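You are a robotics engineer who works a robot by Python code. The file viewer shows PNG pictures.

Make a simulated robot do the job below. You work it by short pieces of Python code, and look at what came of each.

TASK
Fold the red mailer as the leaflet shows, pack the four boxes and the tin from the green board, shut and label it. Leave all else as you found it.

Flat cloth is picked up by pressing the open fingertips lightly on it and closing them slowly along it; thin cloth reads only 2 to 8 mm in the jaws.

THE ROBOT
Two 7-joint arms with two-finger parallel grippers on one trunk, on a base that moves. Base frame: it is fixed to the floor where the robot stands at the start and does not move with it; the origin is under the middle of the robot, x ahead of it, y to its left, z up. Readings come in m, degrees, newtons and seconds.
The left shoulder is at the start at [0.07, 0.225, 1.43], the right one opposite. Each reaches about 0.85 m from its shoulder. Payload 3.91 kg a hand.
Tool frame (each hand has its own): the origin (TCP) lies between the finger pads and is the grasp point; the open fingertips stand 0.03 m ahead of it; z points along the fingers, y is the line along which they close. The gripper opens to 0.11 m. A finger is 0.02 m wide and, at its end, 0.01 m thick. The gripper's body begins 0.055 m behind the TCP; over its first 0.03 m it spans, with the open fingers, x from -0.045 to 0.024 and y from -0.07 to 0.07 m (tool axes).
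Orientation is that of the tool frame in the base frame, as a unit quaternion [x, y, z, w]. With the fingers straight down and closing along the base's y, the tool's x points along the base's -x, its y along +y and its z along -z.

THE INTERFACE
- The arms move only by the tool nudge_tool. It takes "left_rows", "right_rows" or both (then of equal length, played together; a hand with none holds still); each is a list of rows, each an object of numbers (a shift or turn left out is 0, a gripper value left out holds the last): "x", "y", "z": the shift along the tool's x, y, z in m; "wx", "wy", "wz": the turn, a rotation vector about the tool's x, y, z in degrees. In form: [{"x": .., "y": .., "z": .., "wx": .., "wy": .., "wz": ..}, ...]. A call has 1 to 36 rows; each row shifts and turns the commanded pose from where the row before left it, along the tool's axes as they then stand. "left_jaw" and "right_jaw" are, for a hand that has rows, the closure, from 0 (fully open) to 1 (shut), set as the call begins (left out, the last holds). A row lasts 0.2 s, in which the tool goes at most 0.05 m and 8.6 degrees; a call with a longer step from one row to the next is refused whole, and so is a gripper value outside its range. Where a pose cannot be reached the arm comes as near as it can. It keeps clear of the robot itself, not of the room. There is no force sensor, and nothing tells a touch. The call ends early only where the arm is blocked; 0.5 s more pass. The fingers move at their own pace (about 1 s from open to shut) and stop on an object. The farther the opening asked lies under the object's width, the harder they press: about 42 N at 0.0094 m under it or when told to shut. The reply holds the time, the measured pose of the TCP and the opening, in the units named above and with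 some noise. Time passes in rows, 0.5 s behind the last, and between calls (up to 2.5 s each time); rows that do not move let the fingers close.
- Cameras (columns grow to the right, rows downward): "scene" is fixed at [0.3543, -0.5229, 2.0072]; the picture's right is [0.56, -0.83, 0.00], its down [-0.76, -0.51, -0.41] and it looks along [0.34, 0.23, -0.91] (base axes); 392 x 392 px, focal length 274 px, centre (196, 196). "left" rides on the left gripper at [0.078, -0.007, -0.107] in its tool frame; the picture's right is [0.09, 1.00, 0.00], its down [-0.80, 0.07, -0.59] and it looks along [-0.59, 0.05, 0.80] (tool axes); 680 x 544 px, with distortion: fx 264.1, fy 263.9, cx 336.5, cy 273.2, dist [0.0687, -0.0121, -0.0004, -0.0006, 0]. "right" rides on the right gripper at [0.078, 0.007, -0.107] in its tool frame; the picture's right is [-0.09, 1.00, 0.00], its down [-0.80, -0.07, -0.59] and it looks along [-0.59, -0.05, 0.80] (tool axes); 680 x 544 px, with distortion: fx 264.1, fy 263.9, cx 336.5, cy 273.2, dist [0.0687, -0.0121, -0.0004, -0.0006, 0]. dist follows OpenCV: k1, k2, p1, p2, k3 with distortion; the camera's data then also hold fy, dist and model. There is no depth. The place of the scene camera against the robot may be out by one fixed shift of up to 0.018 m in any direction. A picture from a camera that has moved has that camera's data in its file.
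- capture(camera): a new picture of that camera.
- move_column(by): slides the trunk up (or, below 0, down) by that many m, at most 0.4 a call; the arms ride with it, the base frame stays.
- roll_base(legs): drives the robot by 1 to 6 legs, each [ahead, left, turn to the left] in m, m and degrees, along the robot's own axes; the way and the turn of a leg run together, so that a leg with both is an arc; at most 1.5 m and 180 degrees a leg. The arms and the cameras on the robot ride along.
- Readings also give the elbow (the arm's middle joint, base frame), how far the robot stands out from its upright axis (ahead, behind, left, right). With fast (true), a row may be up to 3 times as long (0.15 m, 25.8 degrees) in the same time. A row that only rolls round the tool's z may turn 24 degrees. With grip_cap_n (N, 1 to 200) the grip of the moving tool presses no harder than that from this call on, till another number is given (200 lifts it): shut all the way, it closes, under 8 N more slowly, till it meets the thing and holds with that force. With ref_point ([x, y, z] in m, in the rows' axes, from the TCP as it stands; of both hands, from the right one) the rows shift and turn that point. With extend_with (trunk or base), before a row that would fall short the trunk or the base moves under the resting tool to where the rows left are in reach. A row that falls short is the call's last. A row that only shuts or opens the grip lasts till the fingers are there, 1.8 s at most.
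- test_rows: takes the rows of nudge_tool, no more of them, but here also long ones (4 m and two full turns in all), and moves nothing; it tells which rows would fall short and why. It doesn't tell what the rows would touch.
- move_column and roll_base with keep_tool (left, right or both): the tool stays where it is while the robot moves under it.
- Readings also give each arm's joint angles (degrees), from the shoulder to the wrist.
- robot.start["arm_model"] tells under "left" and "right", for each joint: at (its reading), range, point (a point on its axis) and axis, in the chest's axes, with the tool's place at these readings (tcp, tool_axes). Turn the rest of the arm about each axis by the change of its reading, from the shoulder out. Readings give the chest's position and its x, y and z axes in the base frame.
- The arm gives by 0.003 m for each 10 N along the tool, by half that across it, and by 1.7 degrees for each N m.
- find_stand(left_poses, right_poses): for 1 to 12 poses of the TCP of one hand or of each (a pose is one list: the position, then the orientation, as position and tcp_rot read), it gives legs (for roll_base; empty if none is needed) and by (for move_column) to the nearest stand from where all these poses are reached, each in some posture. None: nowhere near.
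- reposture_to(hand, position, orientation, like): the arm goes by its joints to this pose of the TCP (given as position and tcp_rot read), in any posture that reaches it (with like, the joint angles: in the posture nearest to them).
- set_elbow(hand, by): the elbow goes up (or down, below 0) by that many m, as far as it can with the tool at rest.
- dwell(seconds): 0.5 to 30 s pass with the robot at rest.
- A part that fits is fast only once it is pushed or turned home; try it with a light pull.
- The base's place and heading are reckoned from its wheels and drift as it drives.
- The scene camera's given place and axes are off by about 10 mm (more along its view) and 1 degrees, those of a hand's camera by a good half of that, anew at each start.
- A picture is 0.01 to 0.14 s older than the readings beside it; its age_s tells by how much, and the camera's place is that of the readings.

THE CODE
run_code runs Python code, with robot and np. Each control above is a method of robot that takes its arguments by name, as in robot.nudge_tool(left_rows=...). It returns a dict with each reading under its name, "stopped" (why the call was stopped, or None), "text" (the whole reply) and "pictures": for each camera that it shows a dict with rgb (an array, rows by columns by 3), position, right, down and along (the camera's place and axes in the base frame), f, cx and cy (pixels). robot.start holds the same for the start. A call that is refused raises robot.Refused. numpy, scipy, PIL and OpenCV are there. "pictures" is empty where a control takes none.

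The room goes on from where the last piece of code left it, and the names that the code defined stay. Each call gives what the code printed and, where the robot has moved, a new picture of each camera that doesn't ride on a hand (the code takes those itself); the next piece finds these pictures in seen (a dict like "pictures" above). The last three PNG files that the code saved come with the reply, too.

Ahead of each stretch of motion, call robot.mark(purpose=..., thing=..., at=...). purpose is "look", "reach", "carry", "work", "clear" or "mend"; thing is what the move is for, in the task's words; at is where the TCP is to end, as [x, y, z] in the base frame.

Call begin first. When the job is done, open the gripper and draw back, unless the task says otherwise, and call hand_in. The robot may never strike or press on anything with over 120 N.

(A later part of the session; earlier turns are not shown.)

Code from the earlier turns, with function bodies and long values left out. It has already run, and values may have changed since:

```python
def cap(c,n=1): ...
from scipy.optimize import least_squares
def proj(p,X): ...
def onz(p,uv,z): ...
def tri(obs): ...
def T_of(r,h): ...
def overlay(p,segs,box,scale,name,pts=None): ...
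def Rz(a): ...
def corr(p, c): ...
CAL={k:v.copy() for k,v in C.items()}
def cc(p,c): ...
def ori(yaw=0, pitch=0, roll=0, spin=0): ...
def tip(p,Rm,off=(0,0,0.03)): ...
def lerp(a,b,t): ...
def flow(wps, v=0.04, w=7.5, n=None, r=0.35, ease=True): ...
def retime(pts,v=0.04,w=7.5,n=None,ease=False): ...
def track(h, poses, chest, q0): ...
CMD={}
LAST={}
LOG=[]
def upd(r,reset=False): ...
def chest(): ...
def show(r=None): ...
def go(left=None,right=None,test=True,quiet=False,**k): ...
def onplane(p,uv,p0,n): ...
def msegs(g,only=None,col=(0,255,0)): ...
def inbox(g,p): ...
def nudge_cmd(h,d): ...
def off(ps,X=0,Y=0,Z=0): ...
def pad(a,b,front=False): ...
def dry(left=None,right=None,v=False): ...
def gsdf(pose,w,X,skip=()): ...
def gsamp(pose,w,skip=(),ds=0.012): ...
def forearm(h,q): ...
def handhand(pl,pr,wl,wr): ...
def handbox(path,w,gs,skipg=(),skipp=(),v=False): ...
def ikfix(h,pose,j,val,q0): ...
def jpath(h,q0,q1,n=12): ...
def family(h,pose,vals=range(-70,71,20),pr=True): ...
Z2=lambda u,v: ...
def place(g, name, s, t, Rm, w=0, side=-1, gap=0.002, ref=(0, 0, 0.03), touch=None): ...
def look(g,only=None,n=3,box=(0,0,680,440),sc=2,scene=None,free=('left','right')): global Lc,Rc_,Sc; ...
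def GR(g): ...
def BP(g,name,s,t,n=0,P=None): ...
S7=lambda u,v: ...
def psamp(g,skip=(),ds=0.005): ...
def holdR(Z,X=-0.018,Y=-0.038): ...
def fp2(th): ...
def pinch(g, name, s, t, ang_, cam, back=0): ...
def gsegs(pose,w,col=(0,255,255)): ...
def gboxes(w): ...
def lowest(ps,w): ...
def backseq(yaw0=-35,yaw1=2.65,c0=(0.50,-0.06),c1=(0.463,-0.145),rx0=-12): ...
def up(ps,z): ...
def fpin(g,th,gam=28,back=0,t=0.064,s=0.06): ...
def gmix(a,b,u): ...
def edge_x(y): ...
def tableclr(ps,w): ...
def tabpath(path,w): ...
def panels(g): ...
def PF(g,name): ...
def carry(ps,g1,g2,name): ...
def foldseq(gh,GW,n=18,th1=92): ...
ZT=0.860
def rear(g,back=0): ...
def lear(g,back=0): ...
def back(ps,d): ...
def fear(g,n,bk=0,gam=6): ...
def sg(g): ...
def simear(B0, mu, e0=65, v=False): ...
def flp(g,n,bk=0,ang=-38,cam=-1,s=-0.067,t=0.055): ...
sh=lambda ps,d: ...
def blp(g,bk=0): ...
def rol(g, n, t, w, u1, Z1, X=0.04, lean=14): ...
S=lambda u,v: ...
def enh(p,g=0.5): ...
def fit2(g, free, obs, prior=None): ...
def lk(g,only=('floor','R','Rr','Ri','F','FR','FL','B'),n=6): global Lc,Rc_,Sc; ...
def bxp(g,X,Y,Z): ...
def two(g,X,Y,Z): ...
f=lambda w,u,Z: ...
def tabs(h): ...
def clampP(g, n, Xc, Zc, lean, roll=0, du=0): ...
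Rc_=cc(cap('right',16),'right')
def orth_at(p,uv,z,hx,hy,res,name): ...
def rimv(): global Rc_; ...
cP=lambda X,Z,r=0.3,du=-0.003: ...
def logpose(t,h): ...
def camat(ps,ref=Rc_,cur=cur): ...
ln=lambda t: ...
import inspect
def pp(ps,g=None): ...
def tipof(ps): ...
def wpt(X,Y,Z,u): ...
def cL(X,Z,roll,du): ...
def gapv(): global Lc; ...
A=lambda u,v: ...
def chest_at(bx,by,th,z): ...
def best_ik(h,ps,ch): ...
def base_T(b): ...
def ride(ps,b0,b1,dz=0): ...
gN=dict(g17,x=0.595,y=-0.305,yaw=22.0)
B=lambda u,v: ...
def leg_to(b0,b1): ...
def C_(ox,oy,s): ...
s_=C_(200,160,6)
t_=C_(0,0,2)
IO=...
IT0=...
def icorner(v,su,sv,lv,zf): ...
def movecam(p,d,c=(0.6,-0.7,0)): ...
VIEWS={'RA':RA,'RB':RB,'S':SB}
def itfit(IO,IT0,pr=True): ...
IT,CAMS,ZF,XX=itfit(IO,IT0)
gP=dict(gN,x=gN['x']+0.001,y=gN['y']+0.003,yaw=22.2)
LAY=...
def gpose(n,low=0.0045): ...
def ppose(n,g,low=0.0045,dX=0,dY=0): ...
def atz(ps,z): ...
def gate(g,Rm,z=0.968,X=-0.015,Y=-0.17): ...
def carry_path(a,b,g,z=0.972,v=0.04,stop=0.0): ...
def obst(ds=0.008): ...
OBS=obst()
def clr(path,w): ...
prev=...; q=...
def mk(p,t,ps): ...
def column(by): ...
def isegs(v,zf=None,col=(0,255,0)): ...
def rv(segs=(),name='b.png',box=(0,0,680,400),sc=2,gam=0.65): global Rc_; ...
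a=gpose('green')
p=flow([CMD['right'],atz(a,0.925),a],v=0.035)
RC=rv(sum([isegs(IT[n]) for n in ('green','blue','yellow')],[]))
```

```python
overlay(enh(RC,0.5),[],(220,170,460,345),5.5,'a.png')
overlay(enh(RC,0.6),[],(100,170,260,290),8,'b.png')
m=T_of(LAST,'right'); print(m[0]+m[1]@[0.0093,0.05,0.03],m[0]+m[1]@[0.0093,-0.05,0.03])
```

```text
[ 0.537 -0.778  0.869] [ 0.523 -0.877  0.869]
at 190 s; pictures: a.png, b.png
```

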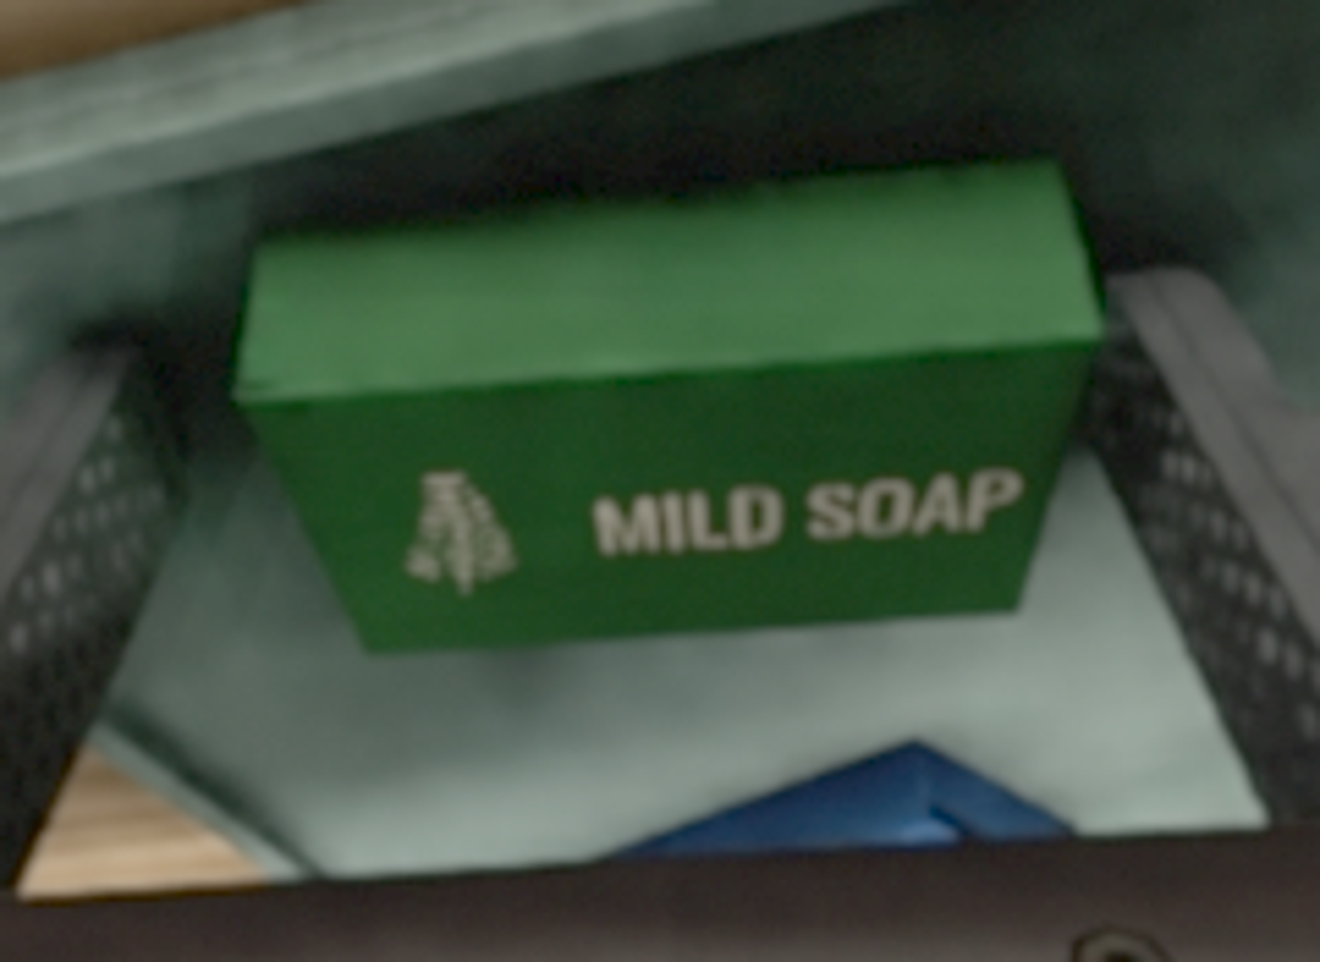

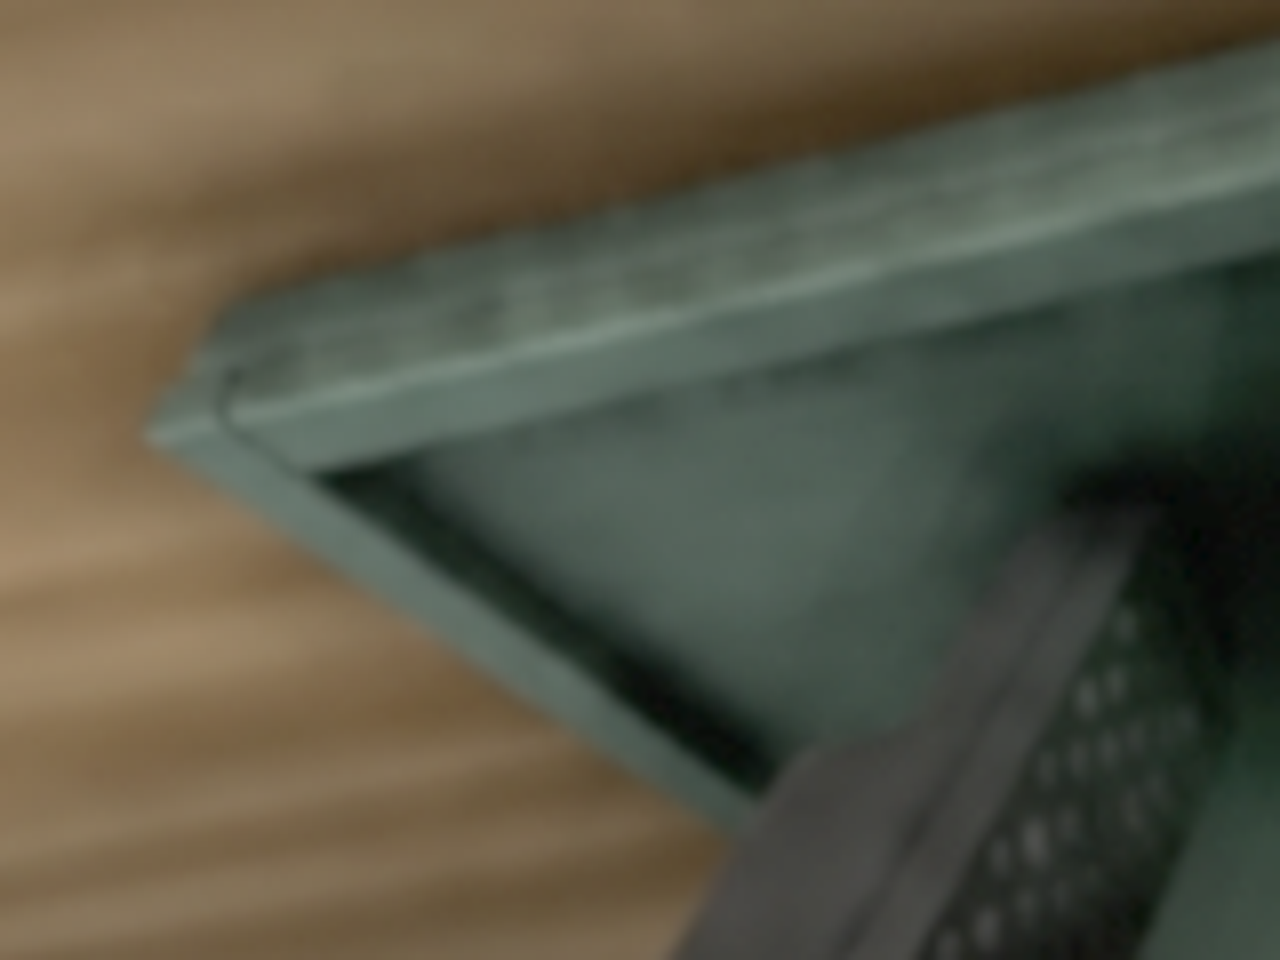

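```python
g_=C_(220,170,5.5); h_=C_(100,170,8)
IO+=[('RC','green',-1,-1,0,g_(258,238)),('RC','green',-1,1,0,g_(1057,158)),('RC','green',-1,-1,1,g_(234,398)),('RC','green',-1,1,1,g_(1106,337)),('RC','green',1,-1,1,g_(366,656)),('RC','green',1,1,1,g_(1018,612)),('RC','blue',-1,1,0,g_(915,738)),('RC','blue',-1,1,1,g_(928,805)),('RC','tray',-1,-1,1,h_(142,438))]
# the views already hold the old calibration; bring RC to the same
VIEWS['RC']=corr(RC,-XX[9:15])
src=inspect.getsource(itfit).replace('(x[k]-0.864)/0.002','(x[k]-0.866)/0.006'); exec(src)
XX0=XX.copy(); IT2,CAMS,ZF2,XX=itfit(IO,IT0)
print('tray foot',onz(CAMS['RC'],[h_(225,308)],ZT).round(4),icorner(IT2['tray'],-1,-1,1,0).round(4), tri([(CAMS['RC'],h_(142,438)),(CAMS['RB'],t_(220,143))]))
```

```text
green c [ 0.537 -0.825] yaw -8.0 size [0.047 0.074] top 0.8877 h 0.0205
white c [ 0.754 -0.538] yaw -24.2 size [0.055 0.074] top 0.885 h 0.0179
blue c [ 0.689 -0.84 ] yaw 29.6 size [0.053 0.109] top 0.8791 h 0.0119
yellow c [ 0.801 -0.846] yaw 14.0 size [0.025 0.07 ] top 0.8868 h 0.0197
label c [ 0.624 -0.674] yaw -18.9 size [0.114 0.077] top 0.9402 h 0.0731
tray c [ 0.654 -0.706] yaw 3.2 size [0.338 0.434] top 0.8712 h 0.004
disp c [ 0.596 -0.664] yaw -18.4 size [0.107 0.118] top 0.9375 h 0.0703
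floor 0.8671 drift [0.003 0.    0.25 ] scene [ 0.003  0.003  0.015 -0.001 -0.005 -0.002] right [-0.    -0.003 -0.    -0.006 -0.01   0.004]
rms 0.82 [(('RC', 'green', -1, -1, 0), array([ 0.5, -4. ])), (('RA', 'tray', 1, 1, 1), array([ 2.3, -1.8])), (('RA', 'tray', -1, -1, 1), array([-2.2, -1.3])), (('RA', 'green', 1, 1, 1), array([1.3, 1.9])), (('RB', 'white', -1, -1, 0), array([-1.8,  1.4]))]
tray foot [[ 0.497 -0.931  0.86 ]] [ 0.497 -0.932  0.871] (array([ 0.497, -0.931,  0.871]), [array([ 0.8, -0.1]), array([-0.5, -0.1])])
at 190 s; pictures: none, as the robot has not moved
```

```python
CAL['right']=CAL['right']+XX[9:15]-XX0[9:15]; CAL['scene']=CAL['scene']+XX[3:9]-XX0[3:9]
tin_=IT['tin']; IT=IT2; IT['tin']=np.r_[onz(CAMS['S'],[s_(610,588)],0.885)[0,:2],22,0.026,0.026,0.885]; ZF=ZF2; OBS=obst(); print(IT['tin'])
def gpose(n,low=0.0035):
    v=IT[n]; dy,ln,du=LAY[n][:3]; c=np.array([v[0],v[1],ZF+low+0.0093*np.sin(np.radians(ln))])+Rz(v[2])@[du,0,0]
    return tip(c,ori(v[2]+dy,ln))
def held(n,m=None):
    # the item's corners in the tool frame (it centres itself between the pads)
    m=m or T_of(LAST,'right'); v=IT[n]; c=m[1].T@(np.array([v[0],v[1],ZF])-m[0]); c[1]=0; return c
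def ppose(n,g,c,dX=0,dY=0):
    _,ln,du,X,Y,dy=LAY[n]; Rm=ori(g['yaw']+dy,ln); return (bxp(g,X+dX,Y+dY,-0.0005)-Rm@c,Rm)
a=CMD['right']; mk('reach','green box',a)
r=go(None,[a],right_jaw=1.0)
assert 0.068<r['right_gripper_width']<0.08
hc=held('green'); print(hc)
b=ppose('green',gP,hc); p=carry_path(a,b,gP,stop=0.045)
clr(p,0.075); handbox(p,0.075,gP,skipp=('floor',)); dry(None,p)
mk('carry','green box',b); r=go(None,p)
RD_=rv(msegs(gP,('floor','F','B','lid','Ri','Li','Rr','Lr'))); Lc=cc(cap('left',5),'left'); overlay(enh(Lc,0.65),msegs(gP,('floor','F','B','lid','DL','L')),(200,150,560,380),3.5,'a.png')
```

```text
[ 0.782 -0.749 22.     0.026  0.026  0.885]
EXTRA ["right joints allow a turn about the tool's z of: [50.0, -290.0]"]
left pos [ 0.467 -0.095  0.991] meas-cmd mm [-0.8 -1.9 -1.9] deg [ 0.2  0.  -0.3] w 0.0323 q [ 55  60 -68  98 -66 -14  28]
right pos [ 0.525 -0.827  0.899] meas-cmd mm [-3.1 -0.9 -0.4] deg [-0.  -0.3 -0. ] w 0.0745 q [ 39  96 -99 118 -14 -32 123]
t 192.1 stopped None base [0.1035, -0.5192, 22.5] chest [0.1068, -0.5201, 1.3713]
[0.001 0.    0.034]
obst (np.float64(0.028), 4, 'tip')
box (0.014, 16, 'fin', 'Rr') table (0.057, 0, 'fin')
every row is in reach
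right 17 end [ 64.  14. -84.  66. -63. -37. 130.   0.] min [ 41.  14. -97.  66. -75. -38. 125.   0.] max [ 66. 107. -77. 132. -20. -30. 150.   0.]
EXTRA ["right joints allow a turn about the tool's z of: [170.0, -340.0]"]
left pos [ 0.467 -0.093  0.991] meas-cmd mm [-0.9 -0.2 -1.8] deg [ 0.1 -0.  -0.3] w 0.0323 q [ 55  60 -68  99 -66 -14  28]
right pos [ 0.646 -0.334  0.94 ] meas-cmd mm [-2.9 -2.7  0.4] deg [ 0.1 -0.4 -0.2] w 0.0744 q [ 64  16 -84  70 -63 -38 132]
t 196.6 stopped None base [0.1035, -0.5192, 22.5] chest [0.1068, -0.5162, 1.3719]
at 197 s; pictures: scene, b.png, a.png
```

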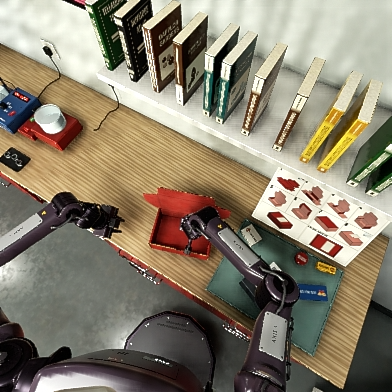

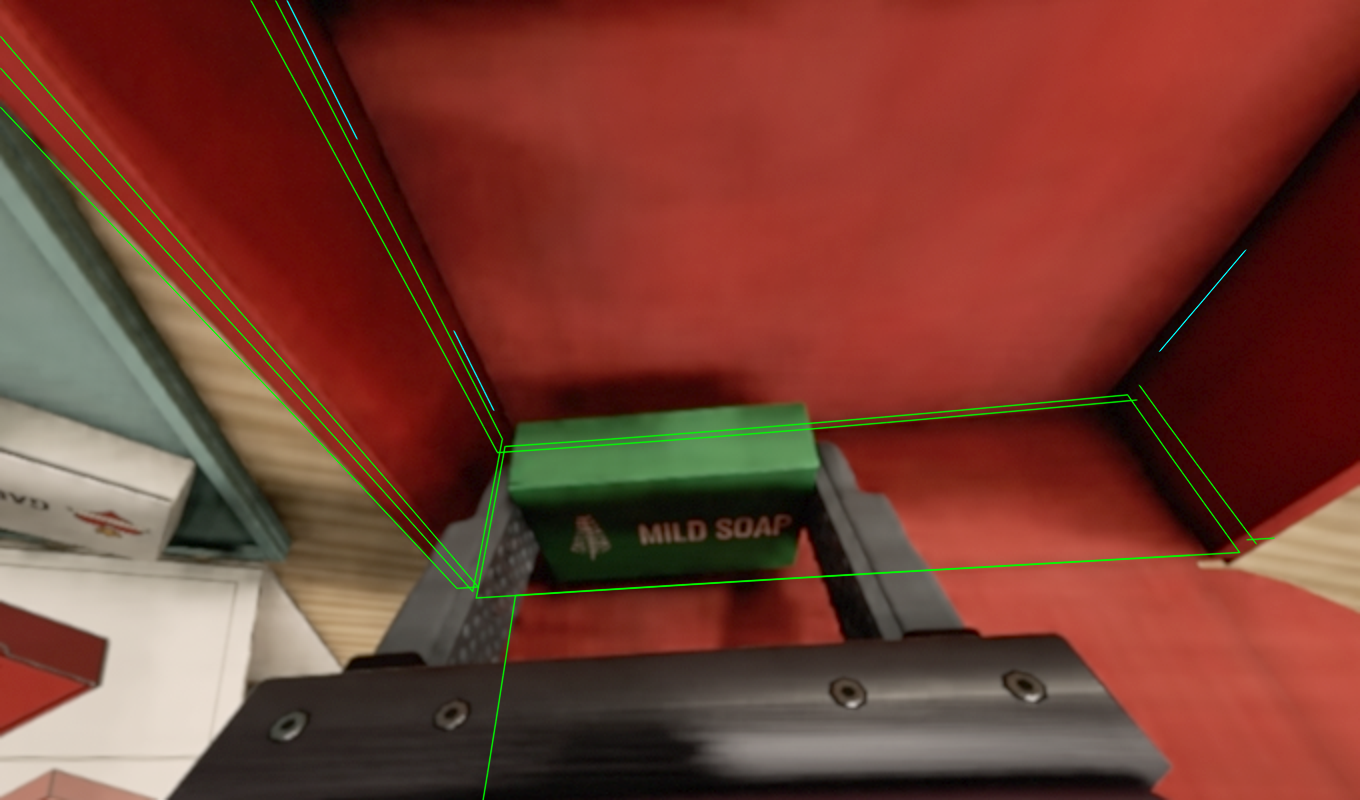

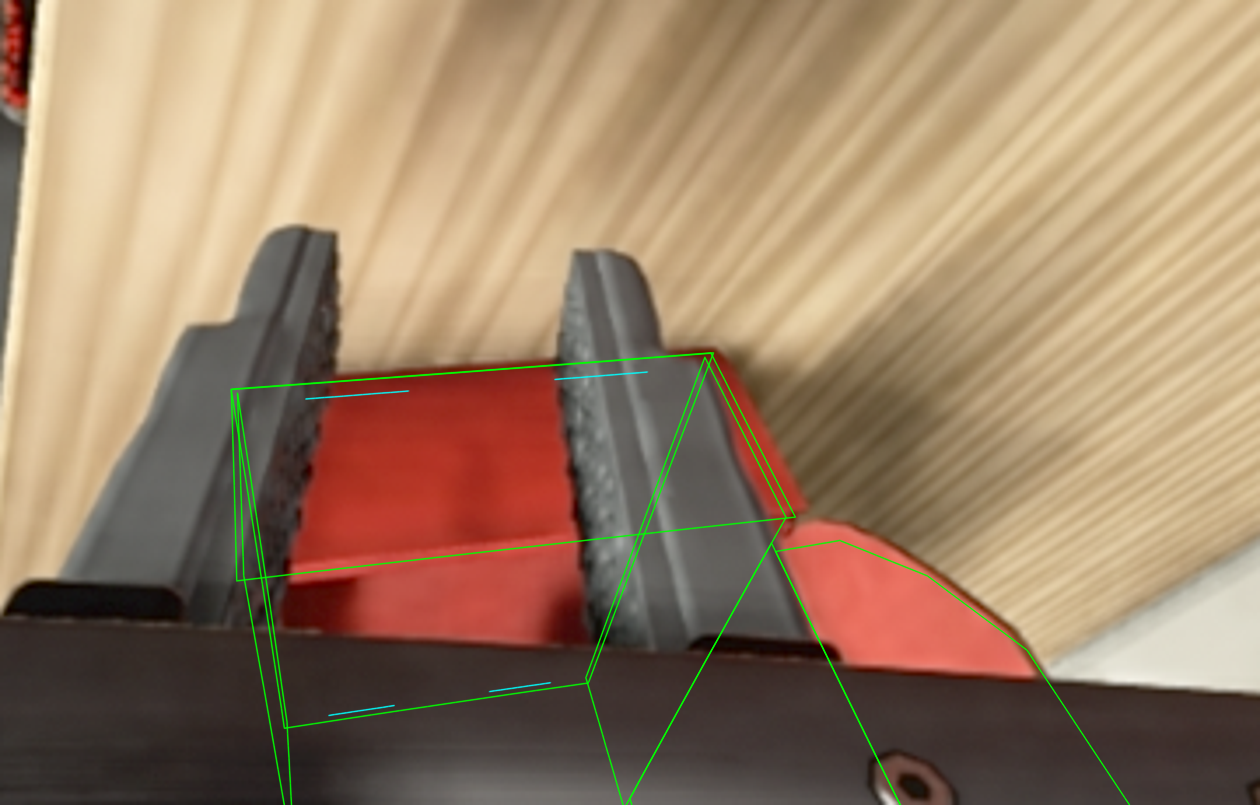

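```python
overlay(enh(RD_,0.45),[],(130,0,330,300),4,'a.png'); overlay(enh(RD_,0.45),[],(400,20,680,320),4,'b.png')
```

```text
at 197 s; pictures: a.png, b.png
```

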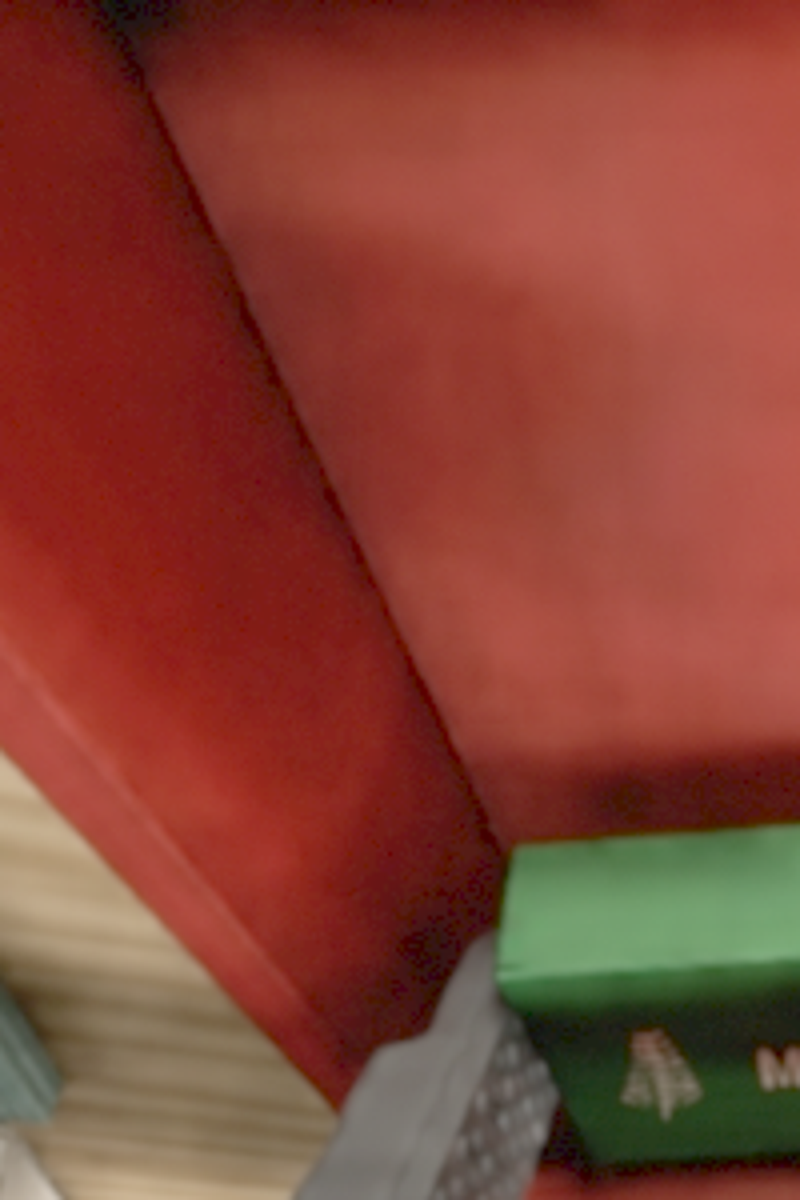

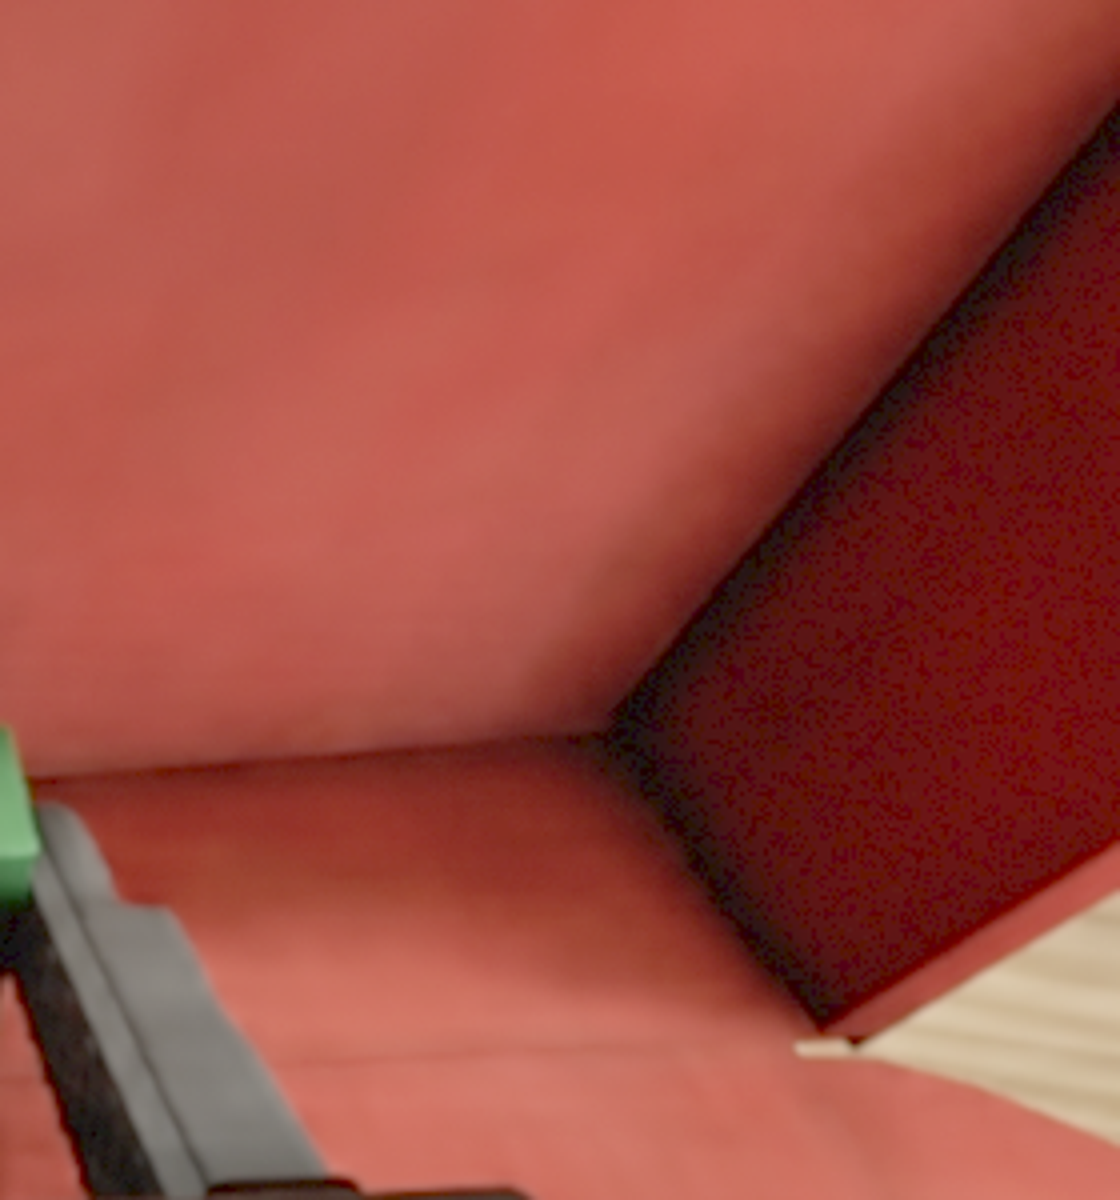

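```python
a_2=C_(130,0,4); b_2=C_(400,20,4)
def ib(g,X): return np.array([inbox(g,x) for x in np.atleast_2d(X)]).round(4)
np.set_printoptions(precision=4,suppress=True)
print('right foot',ib(gP,onz(RD_,[a_2(148,90),a_2(330,485),a_2(500,845)],0.8625)))
print('left foot',ib(gP,onz(RD_,[b_2(1118,100),b_2(850,430),b_2(620,705)],0.8625)))
print('back foot',ib(gP,onz(RD_,[b_2(40,778),b_2(300,757),b_2(590,733)],0.8625)))
print('rims',ib(gP,onz(RD_,[a_2(0,632),a_2(330,1040),a_2(0,745),a_2(335,1110),b_2(1118,840),b_2(820,1030),b_2(1118,892),b_2(865,1043)],0.863+0.0695)))
print('lid crease',ib(gP,onplane(RD_,[b_2(300,1060),b_2(700,1045),b_2(797,1045),b_2(797,1055),b_2(900,1060),b_2(1000,1090),b_2(1118,1148)],bxp(gP,0.0776,0,0),GR(gP)[:,0])))
```

```text
right foot [[-0.0388 -0.1075 -0.0005]
 [-0.0013 -0.1082 -0.0005]
 [ 0.063  -0.1085 -0.0005]]
left foot [[-0.0105  0.108  -0.0005]
 [ 0.0251  0.1082 -0.0005]
 [ 0.0733  0.1076 -0.0005]]
back foot [[ 0.0787  0.008  -0.0005]
 [ 0.0791  0.0559 -0.0005]
 [ 0.0796  0.1063 -0.0005]]
rims [[-0.0276 -0.1057  0.0695]
 [ 0.0265 -0.1071  0.0695]
 [-0.0177 -0.1134  0.0695]
 [ 0.0421 -0.114   0.0695]
 [ 0.0294  0.101   0.0695]
 [ 0.0688  0.1004  0.0695]
 [ 0.0394  0.11    0.0695]
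 [ 0.0734  0.1093  0.0695]]
lid crease [[0.0776 0.0365 0.0649]
 [0.0776 0.0924 0.0662]
 [0.0776 0.1048 0.0671]
 [0.0776 0.104  0.0687]
 [0.0776 0.1163 0.0704]
 [0.0776 0.1256 0.0759]
 [0.0776 0.134  0.0853]]
at 197 s; pictures: none, as the robot has not moved
```

```python
dR2=np.array([-0.0025,-0.0017,-0.0003]); gP=dict(gP,x=gP['x']+0.001,y=gP['y']+0.0004)
b=sh(ppose('green',gP,hc),-dR2)
mk('carry','green box',b); r=go(None,retime([CMD['right'],up(b,0.02),b],v=0.02,ease=True))
r=go(None,[b],right_jaw=1-0.084/0.11,quiet=True); print(r['right_gripper_width'])
a=sh(gpose('white'),-dR2); p=carry_path(up(a,0.035),b,gP)[::-1][1:]+[up(a,0.035)]
clr(p,0.084); handbox(p,0.084,gP,skipp=('floor',)); dry(None,p)
mk('reach','white box',a); r=go(None,p)
RE=rv(isegs(IT['white'])+isegs(IT['tray'],0.86))
```

```text
EXTRA ["right joints allow a turn about the tool's z of: [160.0, -340.0]"]
left pos [ 0.4668 -0.0932  0.9911] meas-cmd mm [-0.9  0.1 -1.9] deg [ 0.1 -0.  -0.3] w 0.0323 q [ 55  60 -68  99 -66 -14  28]
right pos [ 0.6496 -0.3308  0.8949] meas-cmd mm [-2.7 -1.2 -0.2] deg [ 0.  -0.4 -0.1] w 0.0744 q [ 61  13 -88  62 -55 -36 127]
t 197.8 stopped None base [0.1035, -0.5192, 22.5] chest [0.1079, -0.5153, 1.3714]
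EXTRA ["right joints allow a turn about the tool's z of: [160.0, -340.0]"]
0.0834
obst (np.float64(0.065), 12, 'tip')
box (0.009, 0, 'fin', 'Rr') table (0.044, 0, 'fin')
every row is in reach
right 13 end [ 62.  33. -78.  67. -69. -43. 162.   0.] min [ 62.  13. -87.  62. -80. -43. 128.   0.] max [ 67.  39. -75.  95. -57. -36. 167.   0.]
EXTRA ["right joints allow a turn about the tool's z of: [190.0, -360.0]"]
left pos [ 0.4668 -0.0938  0.9914] meas-cmd mm [-0.9 -0.5 -1.6] deg [ 0.1 -0.  -0.3] w 0.0323 q [ 55  60 -68  99 -66 -14  28]
right pos [ 0.7493 -0.5377  0.9381] meas-cmd mm [-2.9 -3.   1. ] deg [ 0.1 -0.4 -0.3] w 0.0834 q [ 62  34 -78  69 -69 -43 164]
t 201.7 stopped None base [0.1035, -0.5192, 22.5] chest [0.1069, -0.5179, 1.3713]
at 202 s; pictures: scene, b.png
```

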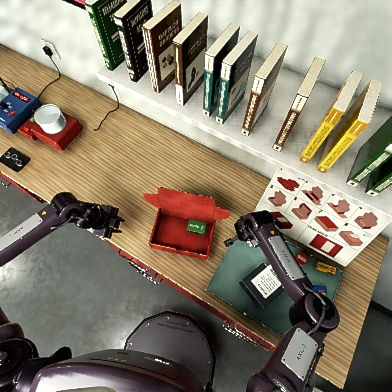

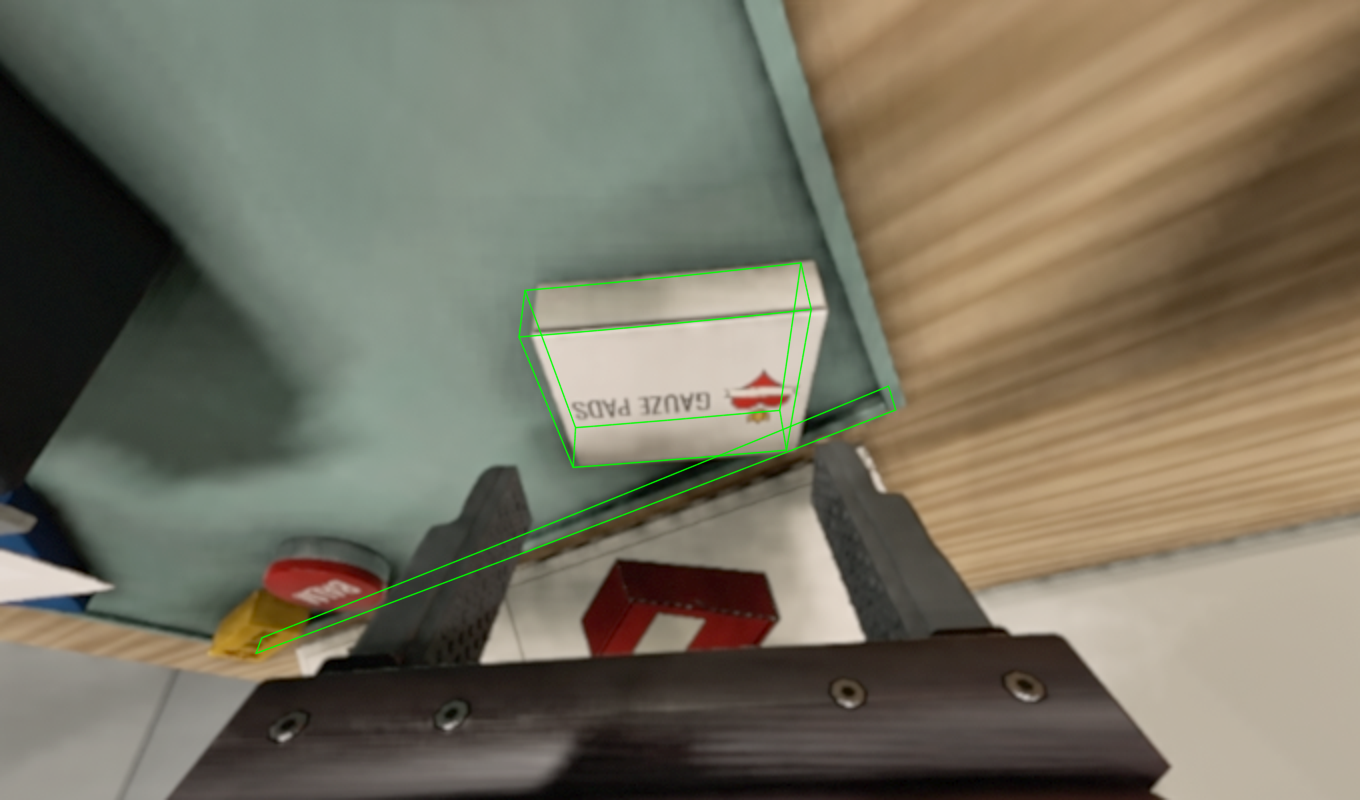

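```python
m=T_of(LAST,'right'); w=0.0834
fs=[]
for s in (1,-1):
    P_=[m[0]+m[1]@[x,s*w/2,z] for x,z in ((0.0093,0.0),(0.0093,0.03),(-0.0093,0.03),(-0.0093,0.0))]; fs+=[(P_[i],P_[i+1],(0,255,255)) for i in range(3)]
overlay(enh(RE,0.65),fs,(210,110,470,290),5,'a.png')
overlay(enh(RE,0.65),[],(90,250,210,340),9,'b.png')
```

```text
at 202 s; pictures: a.png, b.png
```

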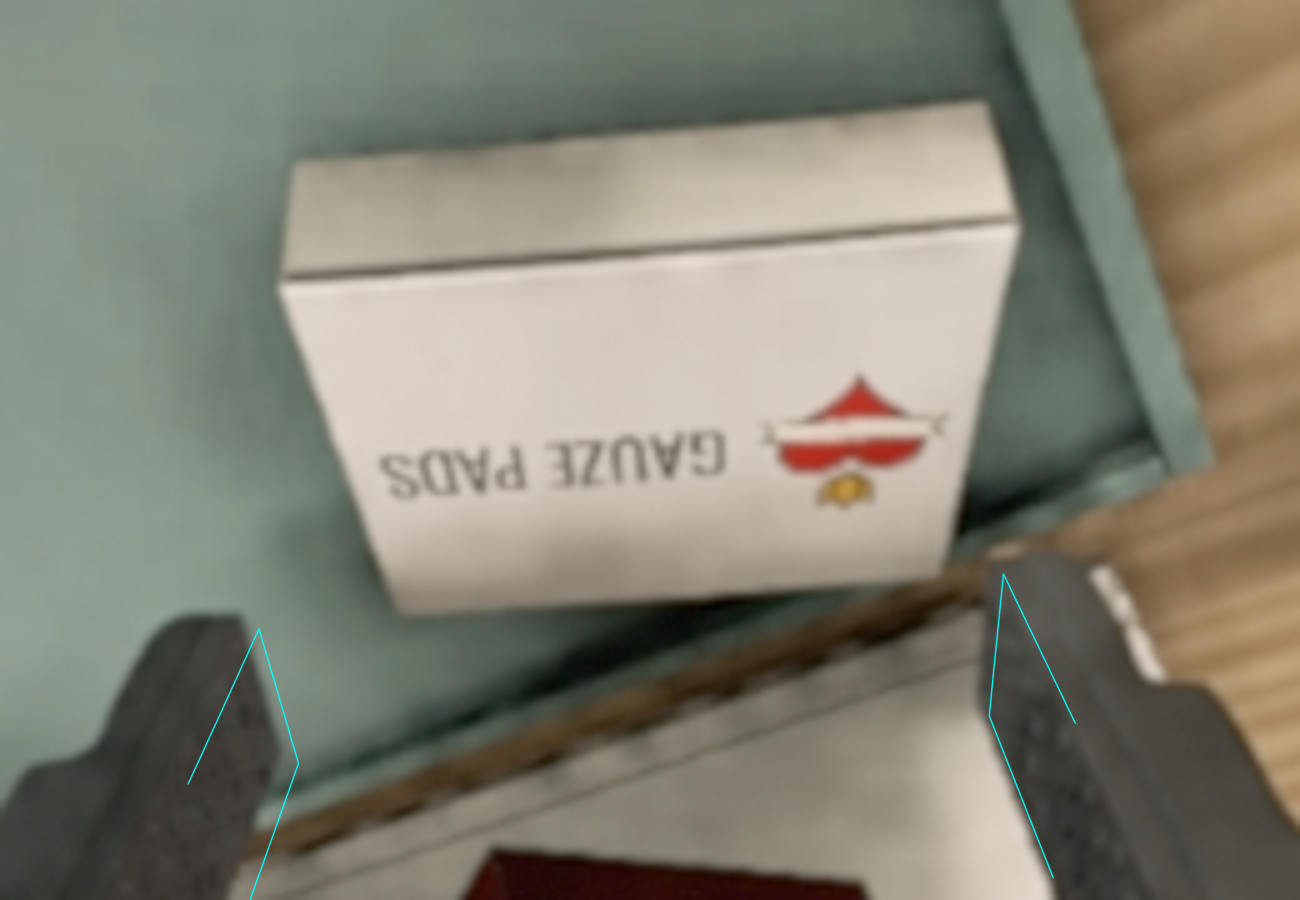

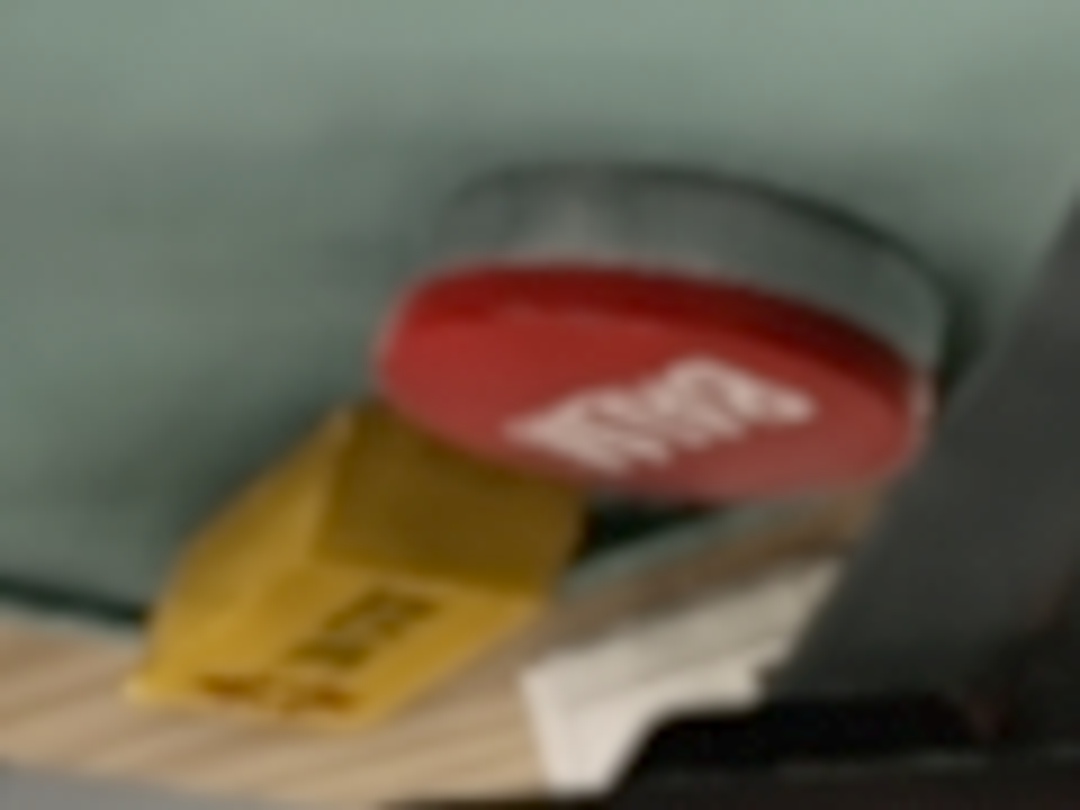

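```python
i_=C_(210,110,5); j_=C_(90,250,9)
VIEWS['RE']=corr(RE,-XX[9:15])
IO+=[('RE','white',-1,-1,0,i_(295,162)),('RE','white',-1,1,0,i_(987,100)),('RE','white',-1,-1,1,i_(278,288)),('RE','white',-1,1,1,i_(1022,226)),('RE','white',1,-1,1,i_(398,616)),('RE','white',1,1,1,i_(942,577)),('RE','tray',1,1,1,i_(1215,463)),
('RE','yellow',-1,1,0,j_(345,405)),('RE','yellow',-1,1,1,j_(315,560)),('RE','yellow',1,1,1,j_(545,598)),('RE','yellow',-1,-1,1,j_(125,693)),('RE','yellow',1,-1,1,j_(360,730)),('RE','label',1,1,1,t_(114,587))]
IO=[o for o in IO if o[:5]!=('RC','green',-1,-1,0)]
FO=[('RE',m[0]+m[1]@[x,s*0.0417,0.03],i_(*uv)) for x,s,uv in ((0.0093,-1,(243,615)),(-0.0093,-1,(280,750)),(0.0093,1,(990,560)),(-0.0093,1,(980,708)))]
def itfit(IO,IT0,pr=True):
    nm=list(IT0); vs=[v for v in VIEWS if v!='S']; k=6*len(nm)
    x0=np.r_[np.ravel([IT0[n] for n in nm]),0.866,np.zeros(15+3*len(vs))]
    def un(x):
        it={n:x[6*i:6*i+6] for i,n in enumerate(nm)}; c0={v:(corr(p,x[k+4:k+10]) if v=='S' else corr(p,x[k+10:k+16])) for v,p in VIEWS.items()}
        cams=dict(c0); cams['RA']=movecam(cams['RA'],x[k+1:k+4])
        for i,v in enumerate(vs): cams[v]=dict(cams[v],position=cams[v]['position']+x[k+16+3*i:k+19+3*i])
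        return it,cams,c0
    def rs(x):
        it,cams,c0=un(x); r=[(proj(cams[c],icorner(it[n],su,sv,lv,x[k]))[0]-uv)/(1.5 if n=='disp' else 0.6) for c,n,su,sv,lv,uv in IO]
        r+=[(proj(c0[c],X)[0]-uv)/0.6 for c,X,uv in FO]
        return np.r_[np.ravel(r),(x[k]-0.866)/0.004,x[k+1:k+3]/0.006,x[k+3]/0.5,x[k+4:k+7]/0.01,x[k+7:k+10]/0.008,x[k+10:k+13]/0.003,x[k+13:k+16]/0.008,x[k+16:]/0.001]
    s=least_squares(rs,x0,loss='soft_l1',x_scale=np.r_[np.tile([.01,.01,1,.01,.01,.01],len(nm)),.01,.01,.01,1,np.full(12+3*len(vs),.01)]); it,cams,c0=un(s.x)
    if pr:
        for n,v in it.items(): print(n,'c',v[:2].round(4),'yaw',round(v[2],1),'size',(2*v[3:5]).round(4),'top',round(v[5],4),'h',round(v[5]-s.x[k],4))
        print('floor',s.x[k].round(4),'drift',s.x[k+1:k+4].round(4),'scene',s.x[k+4:k+10].round(4),'right',s.x[k+10:k+16].round(4),'views',s.x[k+16:].round(4))
        e=s.fun[:2*len(IO)+2*len(FO)].reshape(-1,2); print('rms',np.sqrt((e**2).mean()).round(2),[(IO[i][:5],e[i].round(1)) for i in np.argsort(-np.abs(e[:len(IO)]).max(1))[:4]],e[len(IO):].round(1).tolist())
    return it,cams,s.x[k],s.x[k+1:]
XX0=XX.copy(); IT2,CAMS,ZF2,XX=itfit(IO,IT0)
print('white vs hand now',m[1].T@(np.r_[IT2['white'][:2],0.876]-(m[0]-[0,0,0.035])))
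print('rim inner',onz(CAMS['RE'],[i_(1000,0),i_(1165,470)],0.872),'white corners',[icorner(IT2['white'],s,1,0,0.866)[:2] for s in(-1,1)])
```

```text
green c [ 0.5389 -0.824 ] yaw -8.0 size [0.0469 0.0736] top 0.8875 h 0.0208
white c [ 0.7563 -0.5346] yaw -24.7 size [0.0546 0.0743] top 0.8856 h 0.0189
blue c [ 0.6915 -0.8378] yaw 29.7 size [0.0537 0.1091] top 0.8788 h 0.0121
yellow c [ 0.8045 -0.8439] yaw 13.5 size [0.0253 0.0701] top 0.8865 h 0.0199
label c [ 0.6259 -0.6717] yaw -18.8 size [0.1137 0.0771] top 0.9402 h 0.0735
tray c [ 0.6562 -0.7033] yaw 3.4 size [0.339 0.435] top 0.8708 h 0.0042
disp c [ 0.5982 -0.6621] yaw -18.2 size [0.1076 0.1186] top 0.9371 h 0.0704
floor 0.8667 drift [0.0012 0.0021 0.3076] scene [ 0.0028  0.0016  0.0099  0.0016 -0.0074 -0.0041] right [ 0.0006 -0.002   0.0007 -0.0079 -0.0052  0.0034] views [ 0.      0.0001  0.0015 -0.0003  0.0003  0.0006  0.0006  0.     -0.0009 -0.0002 -0.0003 -0.0008]
rms 0.85 [(('RE', 'yellow', -1, 1, 1), array([-4.4, -1.1])), (('RA', 'tray', 1, 1, 1), array([ 1.2, -3.1])), (('RB', 'white', -1, -1, 1), array([2.3, 0.2])), (('RA', 'green', 1, 1, 1), array([1.1, 2.1]))] [[-0.4, 0.2], [0.9, 0.6], [0.5, 0.2], [-0.9, -1.3]]
white vs hand now [0.0065 0.0057 0.0268]
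rim inner [[ 0.7339 -0.4858  0.872 ]
 [ 0.8085 -0.4824  0.872 ]] white corners [array([ 0.7471, -0.4894]), array([ 0.7967, -0.5122])]
at 202 s; pictures: none, as the robot has not moved
```

```python
CAL['right']=CAL['right']+XX[9:15]-XX0[9:15]; CAL['scene']=CAL['scene']+XX[3:9]-XX0[3:9]
IT=dict(IT2); ZF=ZF2
tc_,e=tri([(CAMS['RE'],j_(650,398)),(CAMS['S'],s_(611,588))]); print('tin',tc_,e); IT['tin']=np.r_[tc_[:2],22,0.025,0.025,tc_[2]]; OBS=obst()
dR2=np.array([-0.0028,-0.002,0.0])
a=sh(gpose('white',0.003),-dR2); c0=CMD['right']
mk('reach','white box',a); r=go(None,retime([c0,up(a,0.02),a],v=0.018,ease=True))
RF=rv(isegs(IT['white']),'a.png')
r=go(None,[a],right_jaw=1.0)
assert 0.068<r['right_gripper_width']<0.08
hc=held('white'); print(hc)
b=sh(ppose('white',gP,hc),-dR2); p=carry_path(a,b,gP,stop=0.035)
clr(p,0.075); handbox(p,0.075,gP,skipp=('floor',)); dry(None,p)
mk('carry','white box',b); r=go(None,p)
RG_=rv(msegs(gP,('floor','B')))
```

```text
tin [ 0.7845 -0.7477  0.8833] [array([1.3, 0.6]), array([-0.1,  0.3])]
EXTRA ["right joints allow a turn about the tool's z of: [170.0, -360.0]"]
left pos [ 0.4669 -0.0937  0.9913] meas-cmd mm [-0.8 -0.4 -1.7] deg [ 0.1 -0.  -0.3] w 0.0323 q [ 55  60 -68  99 -66 -14  28]
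right pos [ 0.7522 -0.5341  0.9008] meas-cmd mm [-3.1 -3.3 -0. ] deg [ 0.1 -0.1 -0.3] w 0.0834 q [ 59  31 -80  63 -62 -43 159]
t 203.4 stopped None base [0.1035, -0.5192, 22.5] chest [0.107, -0.5178, 1.3713]
EXTRA ["right joints allow a turn about the tool's z of: [170.0, -360.0]"]
left pos [ 0.467  -0.0938  0.9913] meas-cmd mm [-0.7 -0.5 -1.7] deg [ 0.1 -0.  -0.3] w 0.0323 q [ 55  60 -68  99 -66 -14  28]
right pos [ 0.753  -0.5324  0.9007] meas-cmd mm [-2.3 -1.6 -0.1] deg [-0.1 -0.4 -0.4] w 0.0734 q [ 59  30 -80  62 -62 -43 159]
t 205.1 stopped None base [0.1035, -0.5192, 22.5] chest [0.107, -0.5178, 1.3713]
[0.0104 0.     0.0326]
obst (np.float64(0.058), 0, 'tip')
box (0.011, 14, 'tip', 'B') table (0.057, 0, 'fin')
every row is in reach
right 15 end [ 64.  -3. -87.  51. -56. -40. 130.   0.] min [ 61.  -3. -87.  51. -79. -44. 130.   0.] max [ 67.  39. -74.  96. -56. -40. 166.   0.]
EXTRA ["right joints allow a turn about the tool's z of: [140.0, -350.0]"]
left pos [ 0.467  -0.0939  0.9914] meas-cmd mm [-0.7 -0.6 -1.6] deg [ 0.2  0.1 -0.5] w 0.0323 q [ 55  60 -69  99 -66 -14  28]
right pos [ 0.618  -0.241   0.9335] meas-cmd mm [-1.6 -0.8  1.9] deg [ 0.2 -0.3 -0.4] w 0.0734 q [ 62  -1 -84  54 -56 -44 129]
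t 208.6 stopped None base [0.1035, -0.5192, 22.5] chest [0.1075, -0.5167, 1.3744]
at 209 s; pictures: scene, a.png, b.png
```

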